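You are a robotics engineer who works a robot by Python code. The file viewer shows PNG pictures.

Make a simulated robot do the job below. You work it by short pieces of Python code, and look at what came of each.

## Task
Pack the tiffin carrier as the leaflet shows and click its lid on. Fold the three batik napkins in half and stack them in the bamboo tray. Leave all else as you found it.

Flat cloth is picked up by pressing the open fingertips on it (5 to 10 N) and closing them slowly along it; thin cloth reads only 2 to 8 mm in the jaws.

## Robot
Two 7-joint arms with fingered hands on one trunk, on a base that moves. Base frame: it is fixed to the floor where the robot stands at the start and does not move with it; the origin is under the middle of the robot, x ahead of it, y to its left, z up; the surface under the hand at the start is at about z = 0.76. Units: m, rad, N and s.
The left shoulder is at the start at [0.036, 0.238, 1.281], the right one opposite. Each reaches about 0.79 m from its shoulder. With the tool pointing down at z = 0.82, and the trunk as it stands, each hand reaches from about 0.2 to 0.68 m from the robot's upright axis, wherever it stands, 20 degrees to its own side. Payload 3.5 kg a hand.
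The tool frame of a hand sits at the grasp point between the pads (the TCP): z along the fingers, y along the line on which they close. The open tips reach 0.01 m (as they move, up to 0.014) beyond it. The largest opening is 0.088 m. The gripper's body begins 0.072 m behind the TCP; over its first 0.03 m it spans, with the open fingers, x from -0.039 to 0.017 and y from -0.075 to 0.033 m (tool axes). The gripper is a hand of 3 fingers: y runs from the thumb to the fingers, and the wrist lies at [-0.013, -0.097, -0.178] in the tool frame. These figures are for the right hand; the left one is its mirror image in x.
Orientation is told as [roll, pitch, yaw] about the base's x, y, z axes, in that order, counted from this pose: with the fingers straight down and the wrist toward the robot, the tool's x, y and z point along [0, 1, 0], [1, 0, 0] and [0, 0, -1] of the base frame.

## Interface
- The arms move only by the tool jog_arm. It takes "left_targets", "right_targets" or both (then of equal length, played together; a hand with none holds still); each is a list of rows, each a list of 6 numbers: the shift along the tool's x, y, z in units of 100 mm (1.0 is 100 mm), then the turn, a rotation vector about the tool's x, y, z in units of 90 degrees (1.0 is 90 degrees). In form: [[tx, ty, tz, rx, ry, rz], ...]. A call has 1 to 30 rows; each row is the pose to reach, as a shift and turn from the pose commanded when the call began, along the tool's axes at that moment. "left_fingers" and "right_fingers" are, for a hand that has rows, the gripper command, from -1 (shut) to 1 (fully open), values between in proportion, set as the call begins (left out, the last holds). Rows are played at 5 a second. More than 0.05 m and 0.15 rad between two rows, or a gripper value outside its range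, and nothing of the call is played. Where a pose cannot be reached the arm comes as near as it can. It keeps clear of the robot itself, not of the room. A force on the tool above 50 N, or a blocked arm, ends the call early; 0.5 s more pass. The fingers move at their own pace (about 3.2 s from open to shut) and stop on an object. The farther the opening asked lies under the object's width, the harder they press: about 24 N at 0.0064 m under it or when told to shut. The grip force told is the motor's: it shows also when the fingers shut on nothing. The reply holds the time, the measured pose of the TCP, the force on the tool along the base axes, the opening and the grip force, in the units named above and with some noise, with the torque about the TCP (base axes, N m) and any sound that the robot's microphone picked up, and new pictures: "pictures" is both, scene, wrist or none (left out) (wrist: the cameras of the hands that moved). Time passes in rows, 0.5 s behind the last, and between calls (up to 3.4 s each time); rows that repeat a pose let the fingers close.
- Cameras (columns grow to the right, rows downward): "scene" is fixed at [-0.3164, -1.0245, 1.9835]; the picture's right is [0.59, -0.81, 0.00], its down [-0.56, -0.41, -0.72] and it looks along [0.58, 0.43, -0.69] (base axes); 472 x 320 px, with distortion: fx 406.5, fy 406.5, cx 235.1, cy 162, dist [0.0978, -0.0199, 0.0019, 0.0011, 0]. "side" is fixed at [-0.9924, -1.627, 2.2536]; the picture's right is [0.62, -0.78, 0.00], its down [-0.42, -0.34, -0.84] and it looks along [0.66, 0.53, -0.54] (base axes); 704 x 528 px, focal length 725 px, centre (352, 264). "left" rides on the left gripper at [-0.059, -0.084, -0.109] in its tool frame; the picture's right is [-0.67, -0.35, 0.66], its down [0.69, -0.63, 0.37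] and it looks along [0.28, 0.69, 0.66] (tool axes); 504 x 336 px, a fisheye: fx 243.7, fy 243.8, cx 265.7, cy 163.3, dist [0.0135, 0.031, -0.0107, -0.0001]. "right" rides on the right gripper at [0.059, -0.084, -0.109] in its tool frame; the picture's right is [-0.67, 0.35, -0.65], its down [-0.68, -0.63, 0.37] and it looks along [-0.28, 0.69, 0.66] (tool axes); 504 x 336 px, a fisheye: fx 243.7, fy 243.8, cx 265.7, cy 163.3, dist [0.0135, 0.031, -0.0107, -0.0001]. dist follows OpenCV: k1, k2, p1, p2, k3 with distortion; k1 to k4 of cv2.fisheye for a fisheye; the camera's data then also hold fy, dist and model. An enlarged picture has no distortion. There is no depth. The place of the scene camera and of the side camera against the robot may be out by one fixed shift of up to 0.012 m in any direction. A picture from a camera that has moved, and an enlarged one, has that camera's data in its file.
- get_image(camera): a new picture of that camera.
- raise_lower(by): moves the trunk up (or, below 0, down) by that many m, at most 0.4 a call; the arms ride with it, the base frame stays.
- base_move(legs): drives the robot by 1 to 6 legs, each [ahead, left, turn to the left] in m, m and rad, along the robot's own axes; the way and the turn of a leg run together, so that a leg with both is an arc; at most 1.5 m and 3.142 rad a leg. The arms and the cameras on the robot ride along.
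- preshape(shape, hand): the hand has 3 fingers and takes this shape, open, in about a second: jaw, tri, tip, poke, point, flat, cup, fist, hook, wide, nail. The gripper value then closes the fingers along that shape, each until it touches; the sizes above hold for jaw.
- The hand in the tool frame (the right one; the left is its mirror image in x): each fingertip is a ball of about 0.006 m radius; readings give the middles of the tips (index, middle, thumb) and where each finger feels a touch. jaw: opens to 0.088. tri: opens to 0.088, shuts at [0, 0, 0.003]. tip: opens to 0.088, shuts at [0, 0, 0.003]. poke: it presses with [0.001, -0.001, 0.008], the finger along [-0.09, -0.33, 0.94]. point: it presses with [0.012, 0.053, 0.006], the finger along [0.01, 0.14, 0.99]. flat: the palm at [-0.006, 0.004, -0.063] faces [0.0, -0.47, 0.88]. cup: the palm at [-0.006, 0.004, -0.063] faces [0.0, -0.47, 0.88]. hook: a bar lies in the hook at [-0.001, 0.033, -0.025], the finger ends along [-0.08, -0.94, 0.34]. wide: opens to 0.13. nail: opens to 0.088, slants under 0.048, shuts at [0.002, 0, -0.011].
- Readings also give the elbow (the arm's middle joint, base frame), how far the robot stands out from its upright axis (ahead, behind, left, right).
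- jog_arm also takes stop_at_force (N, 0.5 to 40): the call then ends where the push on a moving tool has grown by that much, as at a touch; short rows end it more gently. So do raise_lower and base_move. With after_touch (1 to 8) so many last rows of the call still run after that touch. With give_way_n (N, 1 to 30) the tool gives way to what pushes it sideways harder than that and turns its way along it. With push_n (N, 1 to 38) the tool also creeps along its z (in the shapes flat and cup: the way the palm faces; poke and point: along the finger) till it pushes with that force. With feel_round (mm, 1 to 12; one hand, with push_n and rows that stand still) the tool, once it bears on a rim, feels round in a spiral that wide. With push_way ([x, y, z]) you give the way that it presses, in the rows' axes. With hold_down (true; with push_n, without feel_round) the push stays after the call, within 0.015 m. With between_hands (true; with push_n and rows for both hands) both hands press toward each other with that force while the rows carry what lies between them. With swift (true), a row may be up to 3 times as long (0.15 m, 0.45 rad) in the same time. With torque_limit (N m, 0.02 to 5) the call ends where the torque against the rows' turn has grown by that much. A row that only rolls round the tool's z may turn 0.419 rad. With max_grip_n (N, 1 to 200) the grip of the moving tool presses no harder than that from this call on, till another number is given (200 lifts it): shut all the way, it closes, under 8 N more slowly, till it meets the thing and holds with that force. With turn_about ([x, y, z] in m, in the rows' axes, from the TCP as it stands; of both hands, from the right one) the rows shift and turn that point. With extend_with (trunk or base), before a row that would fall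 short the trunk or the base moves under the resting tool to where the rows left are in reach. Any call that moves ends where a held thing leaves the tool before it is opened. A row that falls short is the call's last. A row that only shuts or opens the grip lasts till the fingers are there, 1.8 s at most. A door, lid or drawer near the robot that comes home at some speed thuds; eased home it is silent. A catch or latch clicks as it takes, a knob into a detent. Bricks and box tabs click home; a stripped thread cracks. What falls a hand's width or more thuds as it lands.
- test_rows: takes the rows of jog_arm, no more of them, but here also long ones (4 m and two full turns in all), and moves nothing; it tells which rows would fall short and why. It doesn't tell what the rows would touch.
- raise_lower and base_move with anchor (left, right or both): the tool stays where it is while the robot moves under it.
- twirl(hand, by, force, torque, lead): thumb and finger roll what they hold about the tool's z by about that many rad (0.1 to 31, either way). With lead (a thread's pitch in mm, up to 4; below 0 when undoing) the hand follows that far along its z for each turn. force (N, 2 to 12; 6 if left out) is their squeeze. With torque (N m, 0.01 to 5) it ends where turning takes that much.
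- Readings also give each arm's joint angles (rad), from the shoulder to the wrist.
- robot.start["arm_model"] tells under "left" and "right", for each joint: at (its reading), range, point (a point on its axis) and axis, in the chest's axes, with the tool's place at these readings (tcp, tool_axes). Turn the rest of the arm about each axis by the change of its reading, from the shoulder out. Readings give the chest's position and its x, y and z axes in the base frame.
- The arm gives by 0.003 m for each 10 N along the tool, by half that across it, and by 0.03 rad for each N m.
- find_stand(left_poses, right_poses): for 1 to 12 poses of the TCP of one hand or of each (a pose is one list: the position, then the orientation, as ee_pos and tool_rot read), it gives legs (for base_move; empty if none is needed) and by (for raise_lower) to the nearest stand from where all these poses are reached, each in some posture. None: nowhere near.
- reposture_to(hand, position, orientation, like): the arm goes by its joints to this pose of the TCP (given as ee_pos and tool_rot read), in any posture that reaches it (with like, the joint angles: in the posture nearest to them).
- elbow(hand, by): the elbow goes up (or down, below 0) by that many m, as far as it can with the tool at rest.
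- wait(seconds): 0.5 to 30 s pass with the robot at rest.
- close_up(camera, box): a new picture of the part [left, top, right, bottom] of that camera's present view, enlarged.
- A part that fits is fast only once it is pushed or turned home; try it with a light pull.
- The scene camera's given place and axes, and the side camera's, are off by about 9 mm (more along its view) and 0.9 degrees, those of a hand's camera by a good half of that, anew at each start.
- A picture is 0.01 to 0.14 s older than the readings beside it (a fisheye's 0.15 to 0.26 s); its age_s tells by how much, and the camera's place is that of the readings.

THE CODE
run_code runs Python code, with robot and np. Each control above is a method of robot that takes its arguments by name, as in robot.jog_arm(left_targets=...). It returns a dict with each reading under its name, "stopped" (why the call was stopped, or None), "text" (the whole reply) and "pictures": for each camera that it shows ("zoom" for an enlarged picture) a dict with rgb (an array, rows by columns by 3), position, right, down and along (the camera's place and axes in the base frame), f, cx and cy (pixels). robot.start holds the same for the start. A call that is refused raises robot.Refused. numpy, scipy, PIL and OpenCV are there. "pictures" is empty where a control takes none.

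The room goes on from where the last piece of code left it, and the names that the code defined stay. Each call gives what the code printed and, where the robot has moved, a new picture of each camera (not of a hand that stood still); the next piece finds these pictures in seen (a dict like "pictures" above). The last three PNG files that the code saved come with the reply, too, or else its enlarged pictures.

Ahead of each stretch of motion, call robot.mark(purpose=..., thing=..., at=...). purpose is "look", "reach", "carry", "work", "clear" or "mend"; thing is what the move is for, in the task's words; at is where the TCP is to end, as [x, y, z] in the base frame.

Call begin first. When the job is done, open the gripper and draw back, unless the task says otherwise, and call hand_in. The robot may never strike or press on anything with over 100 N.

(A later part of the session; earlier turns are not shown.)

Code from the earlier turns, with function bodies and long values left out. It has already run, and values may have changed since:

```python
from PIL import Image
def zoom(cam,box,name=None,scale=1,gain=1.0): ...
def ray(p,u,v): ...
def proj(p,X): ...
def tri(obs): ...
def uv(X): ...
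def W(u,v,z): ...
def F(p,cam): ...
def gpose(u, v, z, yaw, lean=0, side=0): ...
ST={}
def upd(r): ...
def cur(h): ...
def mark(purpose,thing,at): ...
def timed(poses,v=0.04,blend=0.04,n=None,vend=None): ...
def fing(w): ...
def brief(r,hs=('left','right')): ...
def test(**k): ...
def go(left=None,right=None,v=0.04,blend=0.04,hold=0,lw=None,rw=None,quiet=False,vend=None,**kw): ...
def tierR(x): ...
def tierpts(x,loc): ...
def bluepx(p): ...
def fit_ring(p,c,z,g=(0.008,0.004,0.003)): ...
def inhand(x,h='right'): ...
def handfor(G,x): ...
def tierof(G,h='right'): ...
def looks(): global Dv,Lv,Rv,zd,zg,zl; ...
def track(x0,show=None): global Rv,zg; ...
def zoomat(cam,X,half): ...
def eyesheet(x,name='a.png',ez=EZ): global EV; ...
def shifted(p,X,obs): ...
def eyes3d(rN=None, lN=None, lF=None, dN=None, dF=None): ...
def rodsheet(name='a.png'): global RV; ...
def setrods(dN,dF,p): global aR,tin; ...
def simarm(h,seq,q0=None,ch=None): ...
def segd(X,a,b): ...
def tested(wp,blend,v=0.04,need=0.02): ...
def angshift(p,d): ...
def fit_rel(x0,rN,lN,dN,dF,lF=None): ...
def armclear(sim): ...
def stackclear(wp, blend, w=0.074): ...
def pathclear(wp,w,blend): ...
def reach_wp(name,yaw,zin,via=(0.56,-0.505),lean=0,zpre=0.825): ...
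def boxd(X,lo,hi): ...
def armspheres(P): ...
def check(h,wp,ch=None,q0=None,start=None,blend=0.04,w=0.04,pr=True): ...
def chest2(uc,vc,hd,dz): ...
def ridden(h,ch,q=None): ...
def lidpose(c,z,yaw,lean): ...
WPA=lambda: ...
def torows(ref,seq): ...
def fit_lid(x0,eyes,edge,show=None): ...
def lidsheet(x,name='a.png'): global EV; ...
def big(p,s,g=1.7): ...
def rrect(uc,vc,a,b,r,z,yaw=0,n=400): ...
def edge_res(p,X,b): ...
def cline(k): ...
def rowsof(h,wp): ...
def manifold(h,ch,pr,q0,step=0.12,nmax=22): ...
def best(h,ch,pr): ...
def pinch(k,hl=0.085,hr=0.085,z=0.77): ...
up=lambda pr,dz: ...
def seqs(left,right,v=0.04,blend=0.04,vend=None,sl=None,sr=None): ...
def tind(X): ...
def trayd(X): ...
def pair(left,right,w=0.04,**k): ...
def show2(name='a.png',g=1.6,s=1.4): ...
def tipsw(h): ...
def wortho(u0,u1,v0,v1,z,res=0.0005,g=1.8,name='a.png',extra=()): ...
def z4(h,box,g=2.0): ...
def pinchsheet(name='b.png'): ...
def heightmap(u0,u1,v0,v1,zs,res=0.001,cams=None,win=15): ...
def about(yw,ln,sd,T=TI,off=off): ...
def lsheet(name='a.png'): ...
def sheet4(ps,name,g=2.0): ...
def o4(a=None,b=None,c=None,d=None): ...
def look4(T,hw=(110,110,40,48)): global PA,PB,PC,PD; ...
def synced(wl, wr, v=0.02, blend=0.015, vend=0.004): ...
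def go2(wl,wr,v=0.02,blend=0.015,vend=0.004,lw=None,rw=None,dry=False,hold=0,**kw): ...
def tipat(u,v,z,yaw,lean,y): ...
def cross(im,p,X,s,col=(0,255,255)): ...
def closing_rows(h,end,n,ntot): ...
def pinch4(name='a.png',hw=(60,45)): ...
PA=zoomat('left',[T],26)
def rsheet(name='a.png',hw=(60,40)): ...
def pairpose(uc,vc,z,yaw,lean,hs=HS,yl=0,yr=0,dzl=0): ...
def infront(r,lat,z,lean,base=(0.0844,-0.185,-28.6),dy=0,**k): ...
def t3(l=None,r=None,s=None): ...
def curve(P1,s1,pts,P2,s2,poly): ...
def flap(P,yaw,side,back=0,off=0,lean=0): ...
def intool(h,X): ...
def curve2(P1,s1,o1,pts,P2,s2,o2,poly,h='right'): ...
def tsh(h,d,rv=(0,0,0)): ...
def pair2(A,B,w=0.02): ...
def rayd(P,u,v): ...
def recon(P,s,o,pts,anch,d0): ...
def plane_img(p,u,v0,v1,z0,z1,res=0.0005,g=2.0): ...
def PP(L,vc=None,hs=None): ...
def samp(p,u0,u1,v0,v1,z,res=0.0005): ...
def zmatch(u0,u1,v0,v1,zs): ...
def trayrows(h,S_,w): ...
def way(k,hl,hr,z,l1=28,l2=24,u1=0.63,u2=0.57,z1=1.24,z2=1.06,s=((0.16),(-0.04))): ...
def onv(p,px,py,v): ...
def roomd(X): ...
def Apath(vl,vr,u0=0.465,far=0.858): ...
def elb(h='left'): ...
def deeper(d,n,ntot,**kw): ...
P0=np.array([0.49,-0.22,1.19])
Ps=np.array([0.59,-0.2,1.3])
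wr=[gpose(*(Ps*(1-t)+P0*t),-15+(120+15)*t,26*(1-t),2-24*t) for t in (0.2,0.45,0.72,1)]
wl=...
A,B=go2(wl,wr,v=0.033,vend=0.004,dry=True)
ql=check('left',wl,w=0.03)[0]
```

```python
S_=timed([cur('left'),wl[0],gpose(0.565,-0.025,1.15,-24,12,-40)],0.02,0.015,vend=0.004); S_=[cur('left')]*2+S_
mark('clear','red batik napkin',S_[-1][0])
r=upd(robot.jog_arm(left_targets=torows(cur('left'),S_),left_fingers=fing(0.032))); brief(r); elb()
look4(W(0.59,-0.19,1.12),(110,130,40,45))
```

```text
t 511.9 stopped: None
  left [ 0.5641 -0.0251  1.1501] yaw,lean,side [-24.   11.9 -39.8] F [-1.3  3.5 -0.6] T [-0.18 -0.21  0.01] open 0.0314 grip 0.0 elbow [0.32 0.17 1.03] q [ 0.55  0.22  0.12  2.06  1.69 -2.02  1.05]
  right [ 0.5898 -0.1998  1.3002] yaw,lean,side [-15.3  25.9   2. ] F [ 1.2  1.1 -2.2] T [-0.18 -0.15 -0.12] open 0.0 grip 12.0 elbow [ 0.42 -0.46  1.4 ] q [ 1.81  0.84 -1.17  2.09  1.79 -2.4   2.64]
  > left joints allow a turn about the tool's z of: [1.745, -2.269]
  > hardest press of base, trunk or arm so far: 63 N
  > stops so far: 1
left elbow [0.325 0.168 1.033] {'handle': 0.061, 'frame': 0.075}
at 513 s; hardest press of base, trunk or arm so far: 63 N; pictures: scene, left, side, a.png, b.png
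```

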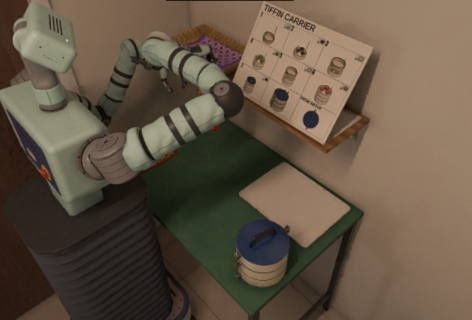

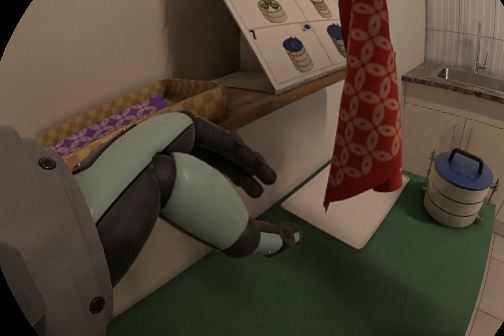

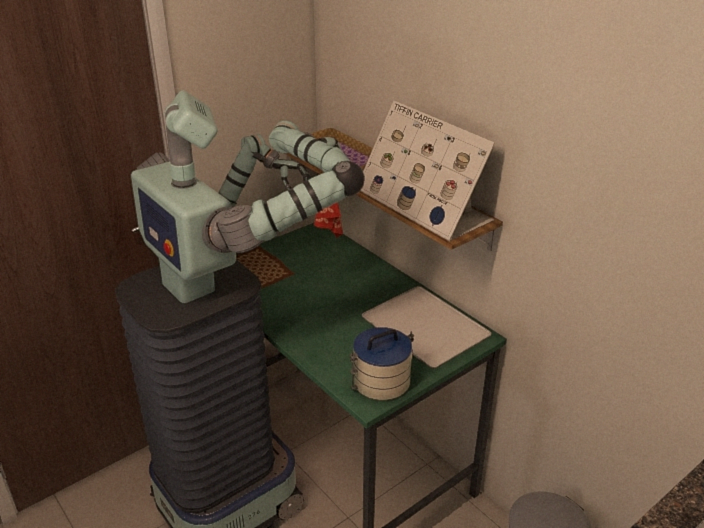

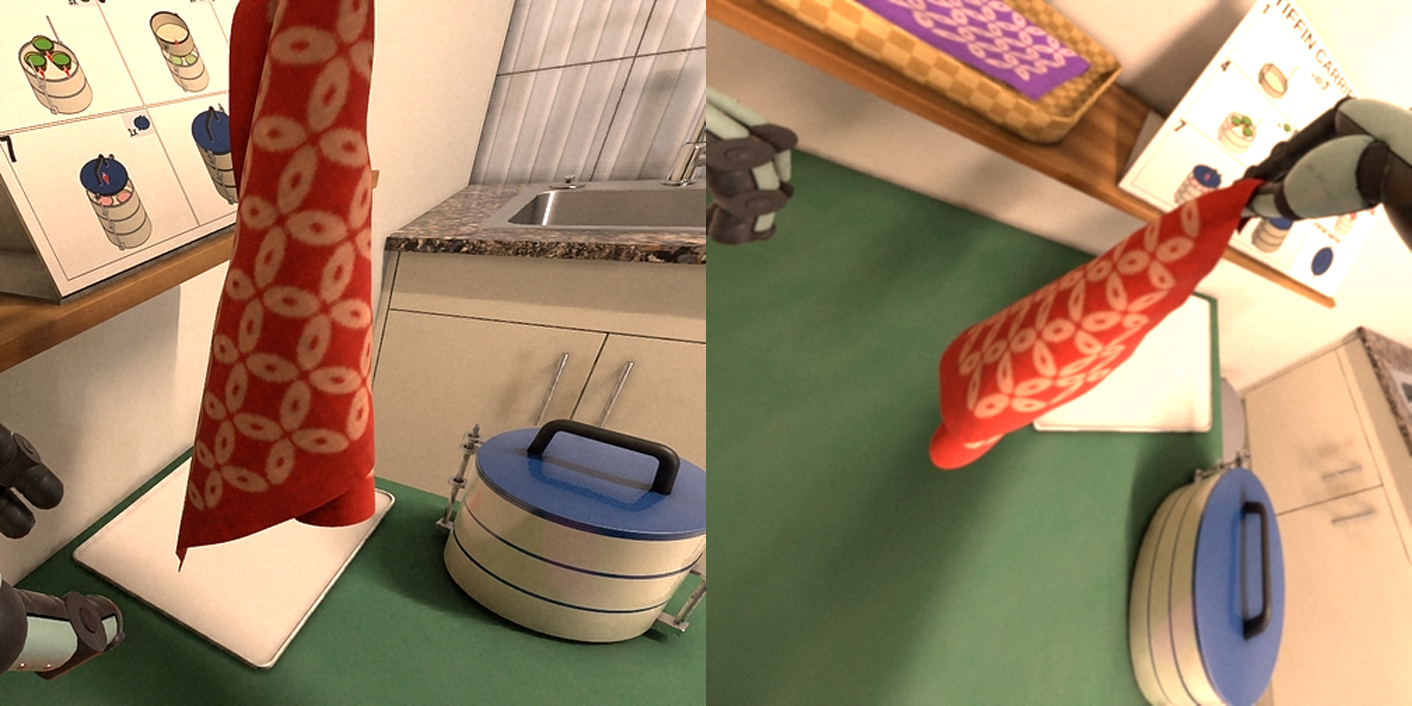

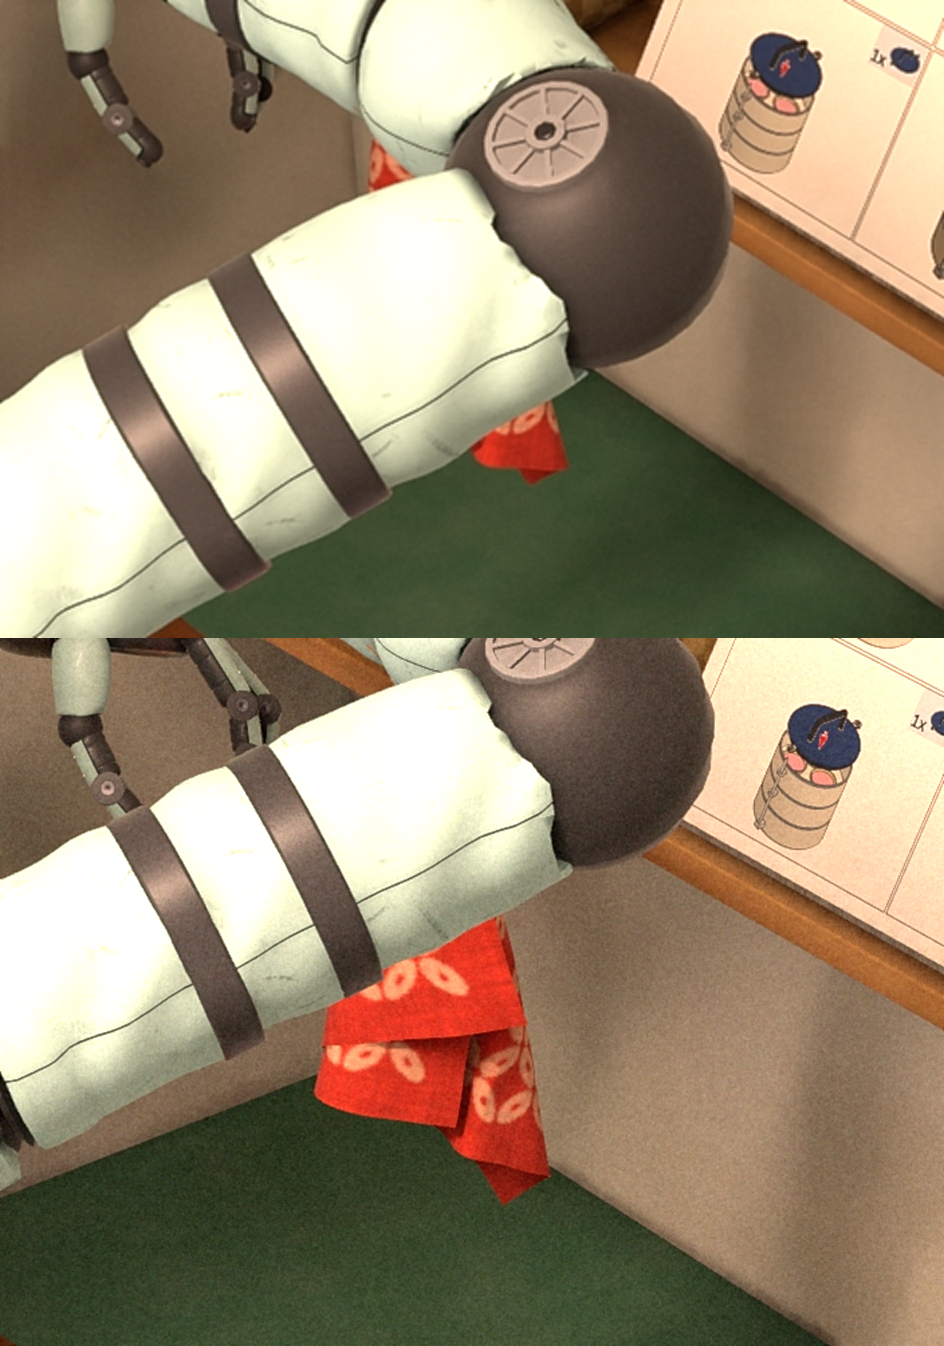

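```python
print('FL',o4(None,None,None,(460,1127)) if False else '', 'NL',o4((180,570),None,(533,484),(505,1203)))
P0=np.array([0.51,-0.215,1.22]); Ps=uv(cur('right')[0])
wr=[gpose(*(Ps*(1-t)+P0*t),-15+(82+15)*t,26*(1-t)+8*t,2-12*t) for t in (0.33,0.66,1)]
wl=[gpose(0.56,-0.035,1.115,-28,8,-47),gpose(0.555,-0.055,1.08,-33,4,-54),gpose(0.55,-0.08,1.05,-38,0,-62)]
A,B=go2(wl,wr,v=0.028,vend=0.003,dry=True); pair2(A,B,0.03)
cl=check('left',wl,w=0.03); check('right',wr,w=0); assert min(cl[1].values())>0.04
mark('mend','red batik napkin',wr[-1][0])
r=go2(wl,wr,v=0.028,vend=0.003); elb()
look4(W(0.51,-0.2,1.02),(90,110,35,40))
```

```text
FL  NL (array([ 0.6241, -0.1702,  0.996 ]), [0.0026, 0.0082, 0.0071])
24 rows; span 0.221 0.232
every row is in reach
hand gap [0.159 0.167 0.179 0.192 0.197 0.196 0.195 0.193 0.192 0.19  0.189 0.189 0.188 0.188 0.187 0.186 0.186 0.186 0.186 0.186 0.186 0.185 0.185 0.185]
left arm {'handle': 0.062, 'frame': 0.078, 'shelf': 0.062} hand {} err 0.0002 margin 0.47(j4) |q6|min 1.99 q [ 0.5   0.08  0.07  1.6   1.91 -2.    0.84] elbow [0.31 0.13 1.02]
right arm {} hand {} err 0.0 margin 0.25(j4) |q6|min 1.53 q [ 1.04  0.96 -0.46  2.13  2.08 -1.58  0.27] elbow [ 0.38 -0.56  1.23]
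t 521.1 stopped: None
  left [ 0.5494 -0.0805  1.0501] yaw,lean,side [-37.7  -0.3 -62.1] F [-0.6  0.7 -2.4] T [-0.18 -0.02  0.12] open 0.0314 grip 0.1 elbow [0.31 0.17 1.02] q [ 0.49  0.23 -0.08  1.62  1.95 -1.8   0.79]
  right [ 0.5097 -0.2153  1.2195] yaw,lean,side [ 82.1   8.  -10.2] F [ 1.5 -0.3  0.2] T [0.05 0.16 0.17] open 0.0 grip 11.6 elbow [ 0.38 -0.56  1.23] q [ 1.05  0.96 -0.47  2.14  2.08 -1.57  0.28]
  > left joints allow a turn about the tool's z of: [1.222, -2.269]
  > right joints allow a turn about the tool's z of: [1.92, -1.222]
  > hardest press of base, trunk or arm so far: 63 N
  > stops so far: 1
left elbow [0.309 0.169 1.022] {'handle': 0.053, 'frame': 0.074, 'shelf': 0.065}
at 523 s; hardest press of base, trunk or arm so far: 63 N; pictures: scene, right, left, side, a.png, b.png
```

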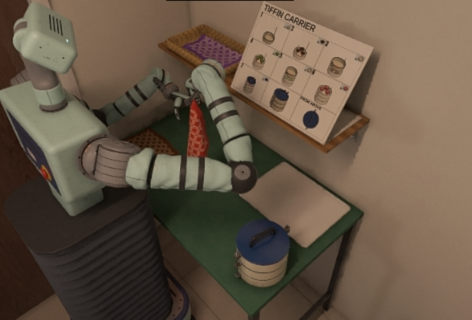

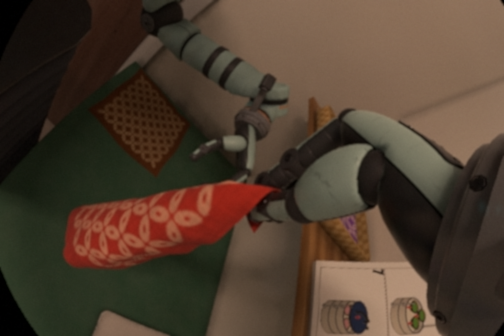

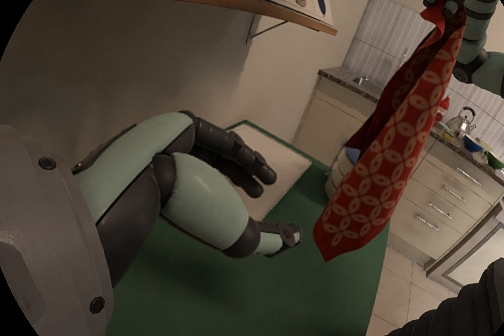

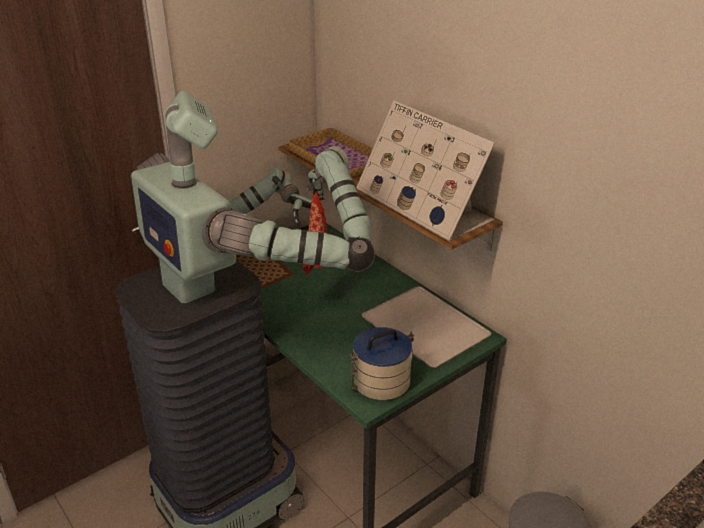

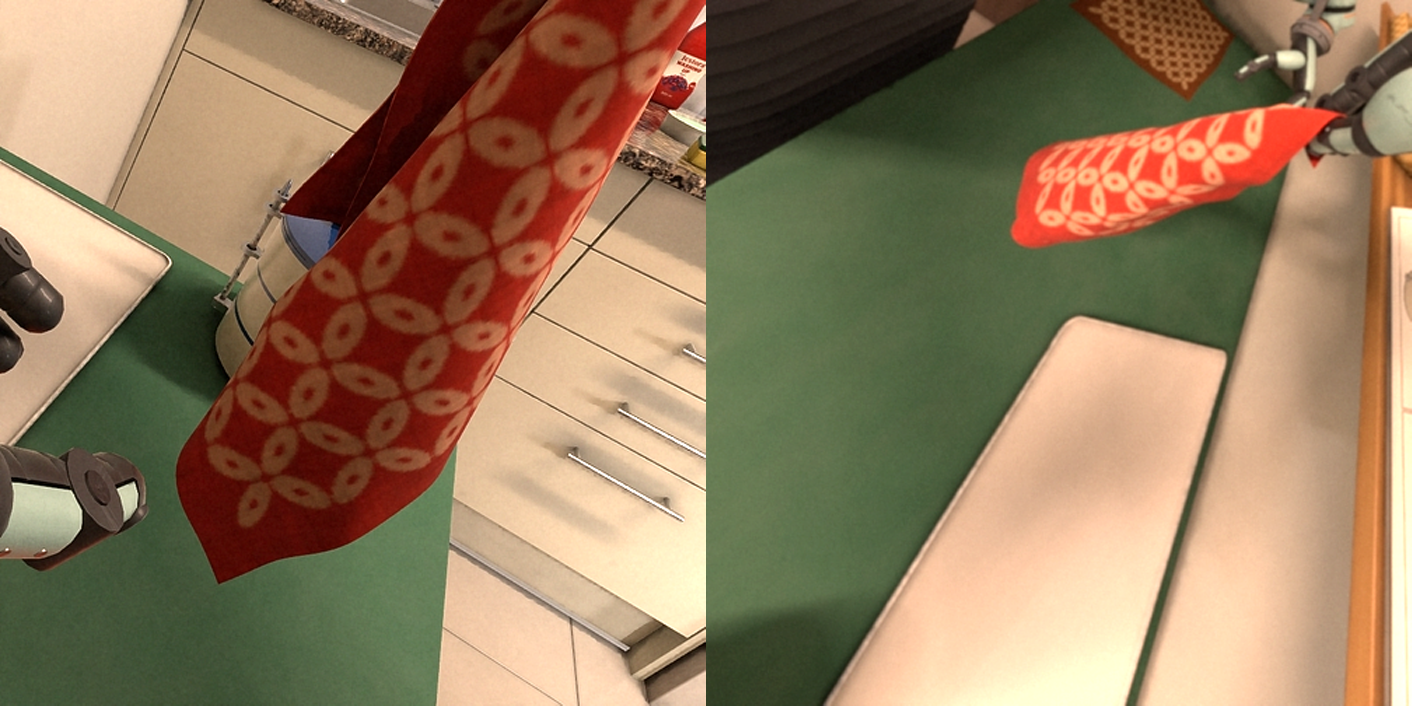

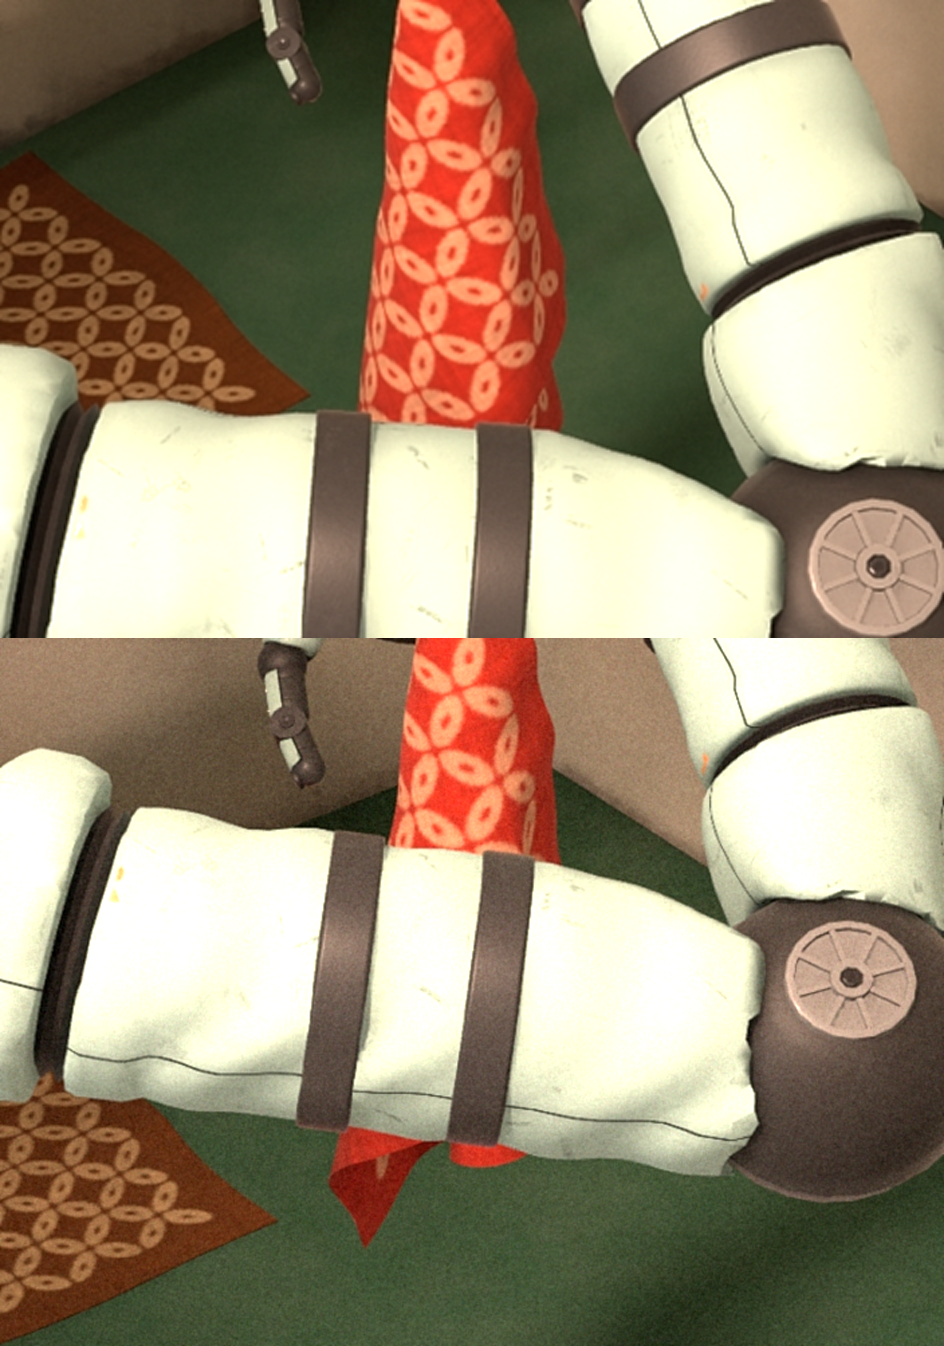

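```python
wr=[gpose(0.50,-0.22,1.22,124,4,-12)]
check('right',wr,w=0); test(right=wr,v=0.025)
mark('mend','red batik napkin',wr[-1][0])
r=go(right=wr,v=0.025,vend=0.002)
look4(W(0.51,-0.2,1.0),(70,90,35,40))
```

```text
right arm {} hand {} err 0.0001 margin 0.22(j5) |q6|min 1.58 q [ 1.13  0.85 -0.51  1.85  2.64 -1.94 -0.34] elbow [ 0.4  -0.52  1.23]
12 rows; every row is in reach
right fingertips at the last pose, as now bent (base frame): [[0.438, -0.321, 1.216], [0.454, -0.314, 1.218], [0.448, -0.322, 1.217]]
t 527.7 stopped: None
  right [ 0.5006 -0.2201  1.2201] yaw,lean,side [123.9   4.2 -12. ] F [1.7 1.3 1.2] T [-0.28  0.18  0.15] open 0.0 grip 11.7 elbow [ 0.41 -0.53  1.24] q [ 1.14  0.85 -0.51  1.86  2.64 -1.93 -0.33]
  > right joints allow a turn about the tool's z of: [2.618, -0.349]
  > hardest press of base, trunk or arm so far: 63 N
  > stops so far: 1
at 528 s; hardest press of base, trunk or arm so far: 63 N; pictures: scene, right, side, a.png, b.png
```

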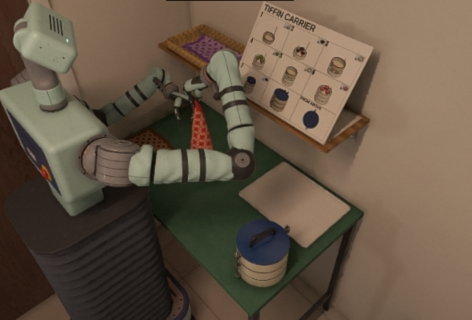

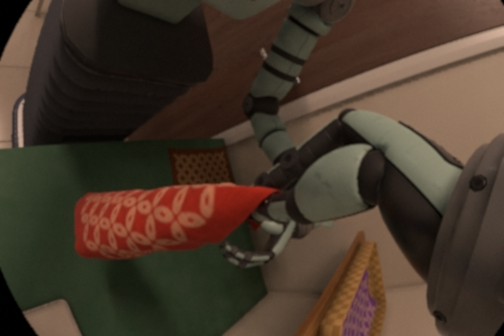

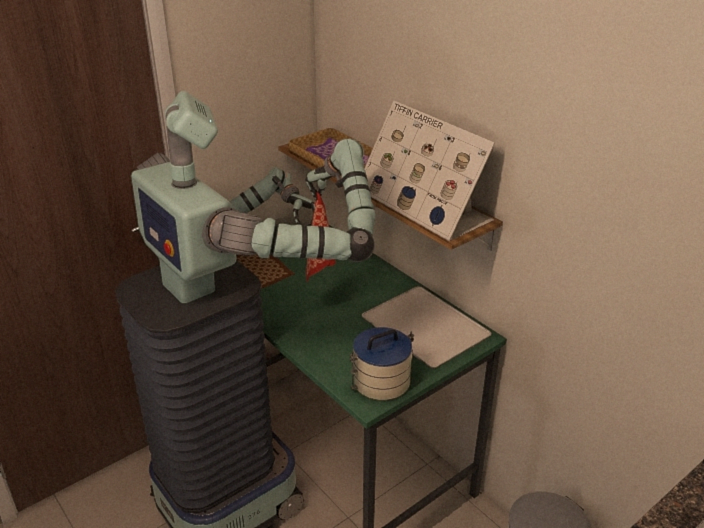

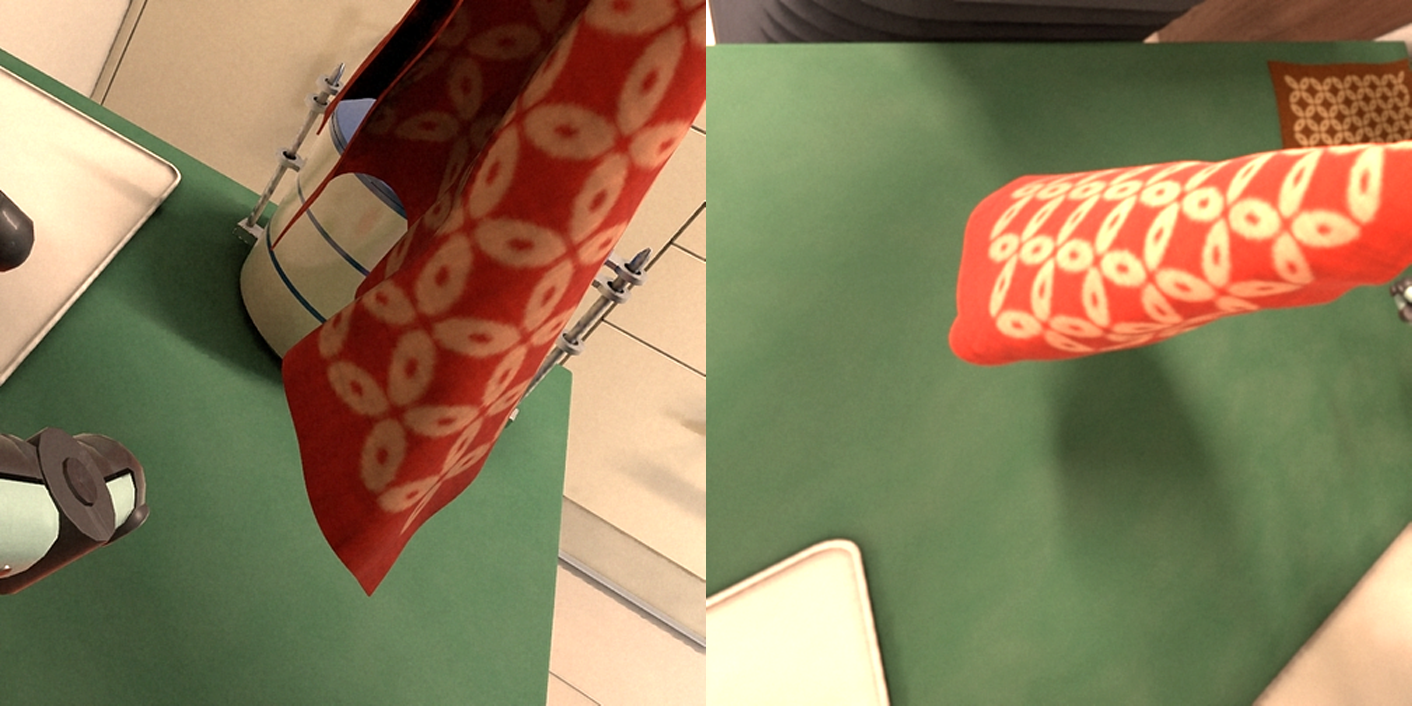

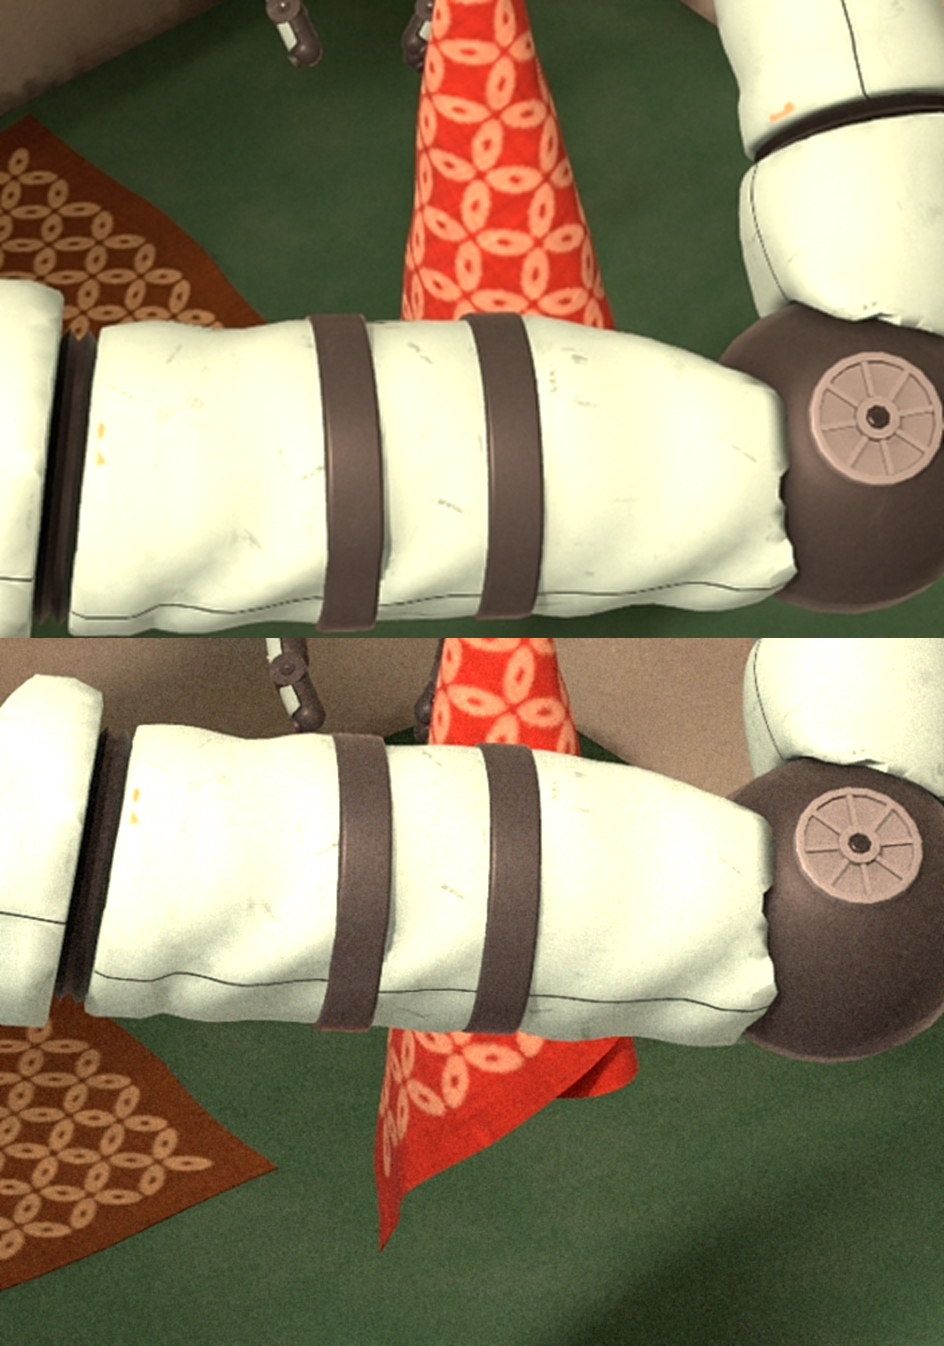

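```python
def alongray(P,u,v,C0,L):
    o,d=ray(P,u,v); d=d/np.linalg.norm(d); t=np.linspace(0.1,0.5,801); X=o+t[:,None]*d; dist=np.linalg.norm(X-C0,axis=1)
    return [(round(tt,3),uv(x).round(3),round(dd,3)) for tt,x,dd in zip(t[::40],X[::40],dist[::40]) if abs(dd-L)<0.035]
print(uv(np.array(PA['position'])).round(3))
for n,(u,v) in dict(FL=(273,250),NR=(320,133),petal=(425,128)).items():
    print(n); [print('  ',a) for a in alongray(PA,u/1.4,v/1.4,cur('right')[0],0.22)]
print('NL',o4((370,596),None,None,(382,1252)))
V1=F(zoom('left',[330,120,420,210]),'left'); Image.fromarray(big(V1,1.6,3.5)).save('a.png')
```

```text
[0.526 0.026 1.152]
FL
   (np.float64(0.1), array([ 0.526, -0.059,  1.1  ]), np.float64(0.202))
   (np.float64(0.12), array([ 0.526, -0.076,  1.09 ]), np.float64(0.196))
   (np.float64(0.14), array([ 0.526, -0.093,  1.079]), np.float64(0.191))
   (np.float64(0.16), array([ 0.526, -0.11 ,  1.069]), np.float64(0.188))
   (np.float64(0.18), array([ 0.526, -0.127,  1.059]), np.float64(0.188))
   (np.float64(0.2), array([ 0.526, -0.145,  1.048]), np.float64(0.189))
   (np.float64(0.22), array([ 0.527, -0.162,  1.038]), np.float64(0.193))
   (np.float64(0.24), array([ 0.527, -0.179,  1.028]), np.float64(0.199))
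   (np.float64(0.26), array([ 0.527, -0.196,  1.017]), np.float64(0.206))
   (np.float64(0.28), array([ 0.527, -0.213,  1.007]), np.float64(0.215))
   (np.float64(0.3), array([ 0.527, -0.23 ,  0.996]), np.float64(0.225))
   (np.float64(0.32), array([ 0.527, -0.247,  0.986]), np.float64(0.237))
   (np.float64(0.34), array([ 0.527, -0.264,  0.976]), np.float64(0.25))
NR
   (np.float64(0.1), array([ 0.528, -0.065,  1.111]), np.float64(0.192))
   (np.float64(0.28), array([ 0.532, -0.228,  1.036]), np.float64(0.187))
   (np.float64(0.3), array([ 0.533, -0.246,  1.027]), np.float64(0.197))
   (np.float64(0.32), array([ 0.533, -0.264,  1.019]), np.float64(0.209))
   (np.float64(0.34), array([ 0.534, -0.283,  1.01 ]), np.float64(0.221))
   (np.float64(0.36), array([ 0.534, -0.301,  1.002]), np.float64(0.235))
   (np.float64(0.38), array([ 0.534, -0.319,  0.994]), np.float64(0.249))
petal
   (np.float64(0.1), array([ 0.52 , -0.066,  1.115]), np.float64(0.187))
   (np.float64(0.32), array([ 0.509, -0.27 ,  1.033]), np.float64(0.194))
   (np.float64(0.34), array([ 0.508, -0.289,  1.026]), np.float64(0.206))
   (np.float64(0.36), array([ 0.507, -0.307,  1.018]), np.float64(0.22))
   (np.float64(0.38), array([ 0.506, -0.326,  1.011]), np.float64(0.235))
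   (np.float64(0.4), array([ 0.505, -0.344,  1.003]), np.float64(0.25))
NL (array([ 0.4525, -0.2152,  0.92  ]), [0.0002, 0.0002])
at 528 s; hardest press of base, trunk or arm so far: 63 N; pictures: a.png
```

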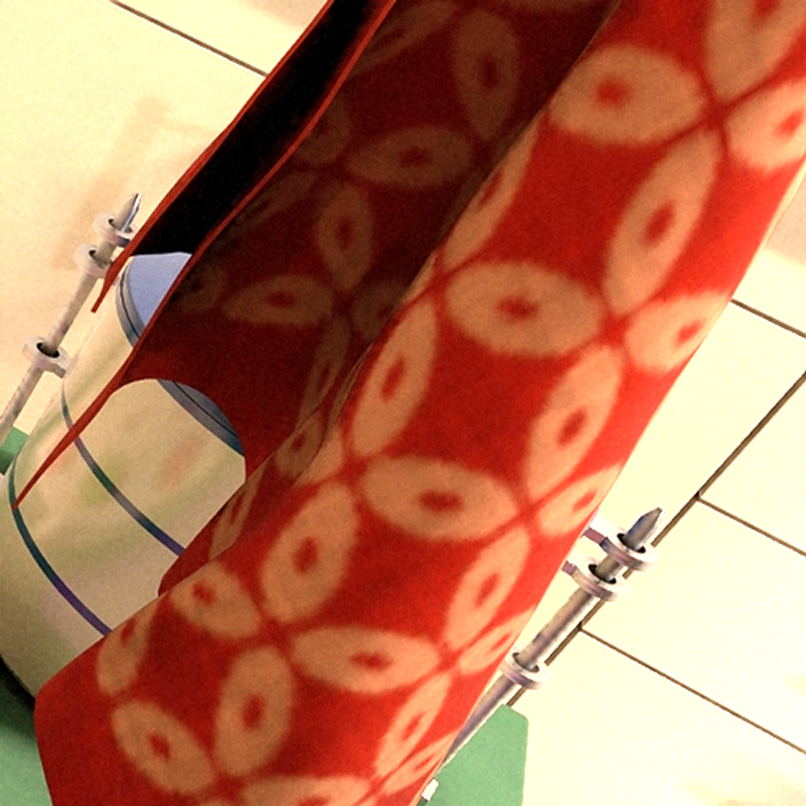

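```python
Pc=(0.527,-0.232,1.022); e=flap(Pc,-15,-72,0.075)
cl=check('left',[e,flap(Pc,-15,-72,0)],w=0.03); pair([e,flap(Pc,-15,-72,0)],[cur('right')],0.03); test(left=[e]); assert min(cl[1].values())>0.04
mark('reach','red batik napkin',e[0])
r=go(left=[e],v=0.025,vend=0.003); elb()
V2=zoomat('left',[W(0.525,-0.225,1.03)],50); Image.fromarray(big(V2,1.6,3.5)).save('a.png')
print(proj(V2,np.array([W(0.527,v,z) for v,z in [(-0.196,1.017),(-0.213,1.007),(-0.23,0.996)]]))*1.6)
```

```text
left arm {'handle': 0.056, 'frame': 0.08, 'shelf': 0.067} hand {} err 0.0001 margin 0.14(j2) |q6|min 1.30 q [ 0.19 -0.26 -0.21  1.74  1.19 -1.3   0.74] elbow [0.21 0.03 0.99]
9 rows; min gap hands,tiffin,tray [0.111 0.29  0.125] at rows [8 8 0]
8 rows; every row is in reach
left fingertips at the last pose, as now bent (base frame): [[0.518, -0.285, 1.05], [0.52, -0.28, 1.037], [0.479, -0.262, 1.046]]
t 530.6 stopped: None
  left [ 0.5459 -0.1607  1.0464] yaw,lean,side [-15.2   0.2 -71.9] F [-0.   2.  -3.5] T [-0.29 -0.34 -0.06] open 0.0314 grip 0.1 elbow [0.26 0.16 1.  ] q [ 0.32  0.21 -0.35  1.83  1.42 -1.07  0.92]
  > left joints allow a turn about the tool's z of: [2.094, -2.269]
  > hardest press of base, trunk or arm so far: 63 N
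  > stops so far: 1
left elbow [0.258 0.165 0.996] {'handle': 0.037, 'frame': 0.079}
[[146.4164 489.1493]
 [191.4017 502.0057]
 [225.0204 517.5691]]
at 531 s; hardest press of base, trunk or arm so far: 63 N; pictures: scene, left, side, a.png
```

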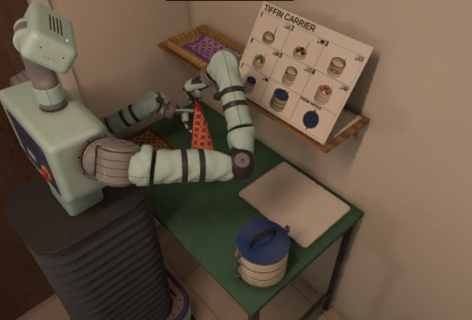

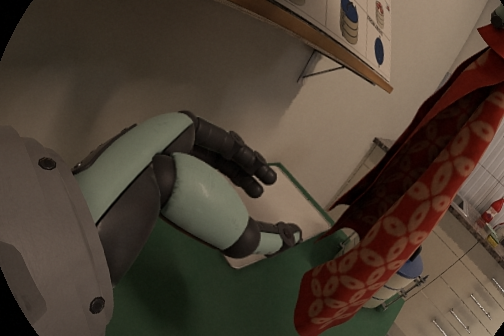

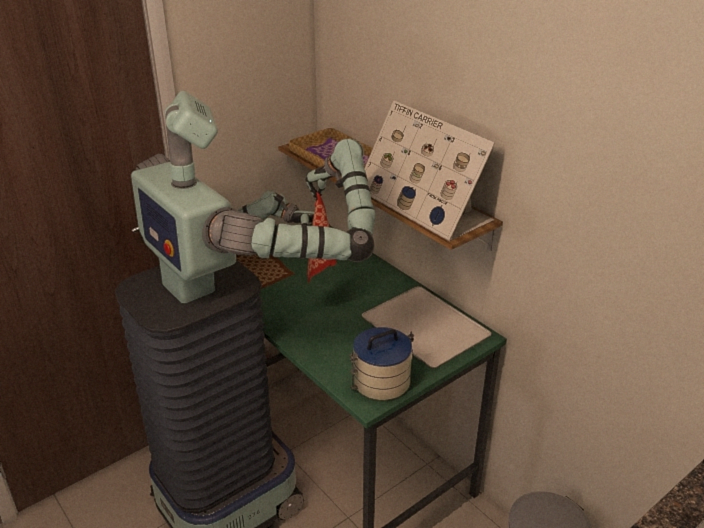

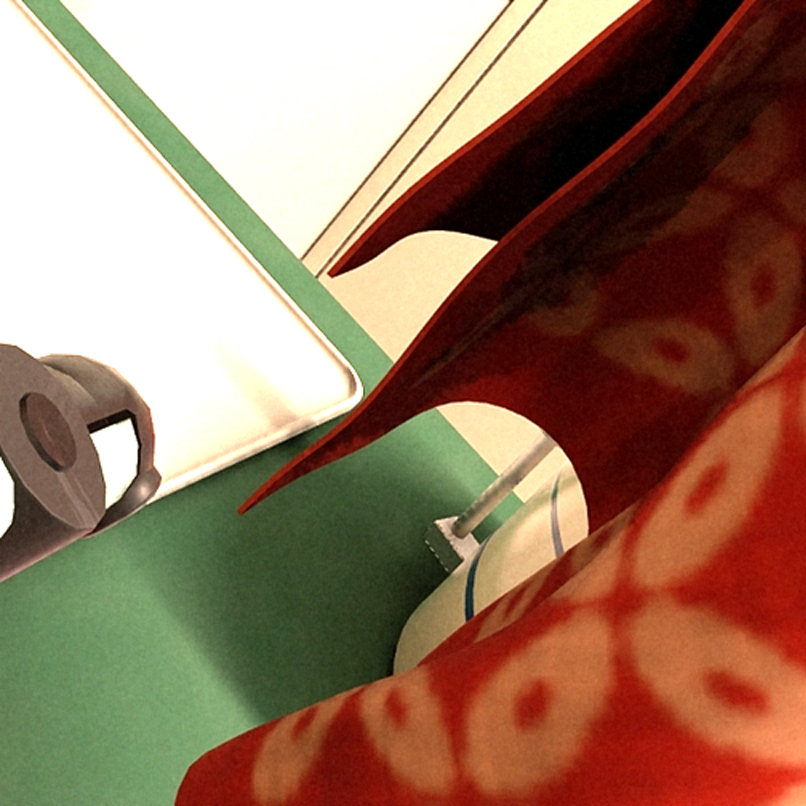

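```python
def t2(a,b,P1=V1,P2=V2,s=1.6):
    X,e=tri([(P1,a[0]/s,a[1]/s),(P2,b[0]/s,b[1]/s)]); X=uv(X); return X.round(4),e,intool('left',X)
print('FL',t2((15,510),(239,513))); print('NR',t2((94,311),(329,275))); print('pet',t2((280,298),(671,347)),t2((345,235),(762,287)))
print('FL free edge'); curve2(V2,1.6,(0,0),[(310,450),(380,385),(440,305),(520,228),(620,143)],V1,1.6,(0,0),[(15,510),(45,465),(80,425),(120,375),(155,315),(195,252),(280,160),(385,5)],'left')
print('FL bottom edge'); curve2(V2,1.6,(0,0),[(300,478),(370,440),(430,408),(480,401),(540,420),(580,480)],V1,1.6,(0,0),[(15,510),(45,472),(85,428),(125,385),(160,379),(200,390),(235,425),(246,470)],'left')
print('NR bottom'); curve2(V2,1.6,(0,0),[(370,258),(410,236),(450,231),(495,240)],V1,1.6,(0,0),[(94,311),(110,280),(130,256),(160,252),(190,253)],'left')
print('NR free'); curve2(V2,1.6,(0,0),[(390,210),(480,133),(560,65)],V1,1.6,(0,0),[(94,311),(110,270),(160,205),(250,100),(330,0)],'left')
```

```text
FL (array([ 0.5278, -0.2381,  0.9915]), [0.0004, 0.0004], array([0.0275, 0.0026, 0.0925]))
NR (array([ 0.5322, -0.2147,  1.0408]), [0.0005, 0.0005], array([-0.012 ,  0.0009,  0.0547]))
pet (array([ 0.5093, -0.2709,  1.0353]), [0.0014, 0.0014], array([-0.0254, -0.0065,  0.1136])) (array([ 0.5065, -0.2648,  1.0519]), [0.0012, 0.0012], array([-0.0397, -0.0107,  0.1036]))
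FL free edge
(310, 450) [ 64. 443.] [ 0.5264 -0.2375  1.0074] [0.0, 0.0] [0.0125 0.0012 0.0874]
(380, 385) [116. 380.] [ 0.5247 -0.2339  1.0238] [0.0, 0.0] [-0.0022 -0.0014  0.0795]
(440, 305) [157. 312.] [ 0.5248 -0.2304  1.039 ] [0.0001, 0.0001] [-0.0155 -0.0021  0.0715]
(520, 228) [206. 240.] [ 0.5243 -0.2318  1.052 ] [0.0001, 0.0001] [-0.0284 -0.0022  0.0689]
(620, 143) [278. 162.] [ 0.5216 -0.2272  1.0688] [0.0001, 0.0001] [-0.0432 -0.006   0.0601]
FL bottom edge
(300, 478) [ 51. 465.] [ 0.5263 -0.2434  0.9993] [0.0, 0.0] [0.0184 0.0026 0.0954]
(370, 440) [ 92. 420.] [ 0.5244 -0.2499  1.0071] [0.0, 0.0] [0.0088 0.0026 0.0994]
(430, 408) [133. 384.] [ 0.522  -0.2513  1.0163] [0.0, 0.0] [-0.0005  0.0005  0.0984]
(480, 401) [156. 380.] [ 0.5194 -0.2608  1.0156] [0.0012, 0.0012] [-0.0029  0.0006  0.108 ]
(540, 420) [157. 379.] [ 0.5184 -0.306   0.9947] [0.0018, 0.0018] [0.0034 0.0114 0.1562]
(580, 480) [204. 394.] [ 0.5088 -0.302   0.9967] [0.0, 0.0] [0.0018 0.0011 0.1543]
NR bottom
(370, 258) [102. 295.] [ 0.5329 -0.2258  1.0391] [0.0, 0.0] [-0.0137  0.0045  0.0652]
(410, 236) [119. 269.] [ 0.5329 -0.2326  1.0412] [0.0, 0.0] [-0.0177  0.0063  0.0708]
(450, 231) [138. 255.] [ 0.5317 -0.24    1.0416] [0.0, 0.0] [-0.0204  0.007   0.0778]
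(495, 240) [184. 253.] [ 0.526  -0.2346  1.0476] [0.0, 0.0] [-0.0249  0.0002  0.0724]
NR free
(390, 210) [120. 257.] [ 0.5333 -0.221   1.0479] [0.0, 0.0] [-0.0205  0.0036  0.058 ]
(480, 133) [178. 183.] [ 0.5316 -0.222   1.0613] [0.0, 0.0] [-0.0337  0.0023  0.0552]
(560, 65) [232. 122.] [ 0.5297 -0.2215  1.0728] [0.0001, 0.0001] [-0.0447  0.0004  0.0516]
at 531 s; hardest press of base, trunk or arm so far: 63 N; pictures: none, as the robot has not moved
```

```python
Pc=(0.524,-0.254,1.0125)
wp=[flap(Pc,-12,-78,0.045,0.005),flap(Pc,-11,-80,0,0.005)]
cl=check('left',wp,w=0.03); test(left=wp,v=0.016); assert min(cl[1].values())>0.025
mark('reach','red batik napkin',wp[-1][0])
r=go(left=wp,v=0.016,blend=0.015,vend=0.002); elb()
V3=zoomat('left',[W(*Pc)],60); Image.fromarray(big(V3,1.6,3.5)).save('a.png')
```

```text
left arm {'handle': 0.044} hand {} err 0.0 margin 0.34(j2) |q6|min 0.81 q [ 0.23 -0.06 -0.45  1.65  1.23 -0.81  0.73] elbow [0.22 0.08 0.98]
8 rows; every row is in reach
left fingertips at the last pose, as now bent (base frame): [[0.484, -0.369, 1.018], [0.485, -0.366, 1.004], [0.443, -0.35, 1.013]]
t 533.7 stopped: None
  left [ 0.5294 -0.2523  1.0134] yaw,lean,side [-11.   -0.3 -80.3] F [-0.8  0.8 -3.9] T [-0.22 -0.33  0.09] open 0.0314 grip 0.0 elbow [0.27 0.15 1.  ] q [ 0.39  0.21 -0.72  1.67  1.16 -0.49  0.96]
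  > left joints allow a turn about the tool's z of: [0.0, -1.745]
  > hardest press of base, trunk or arm so far: 63 N
  > stops so far: 1
left elbow [0.272 0.152 1.001] {'handle': 0.053}
at 534 s; hardest press of base, trunk or arm so far: 63 N; pictures: scene, left, side, a.png
```

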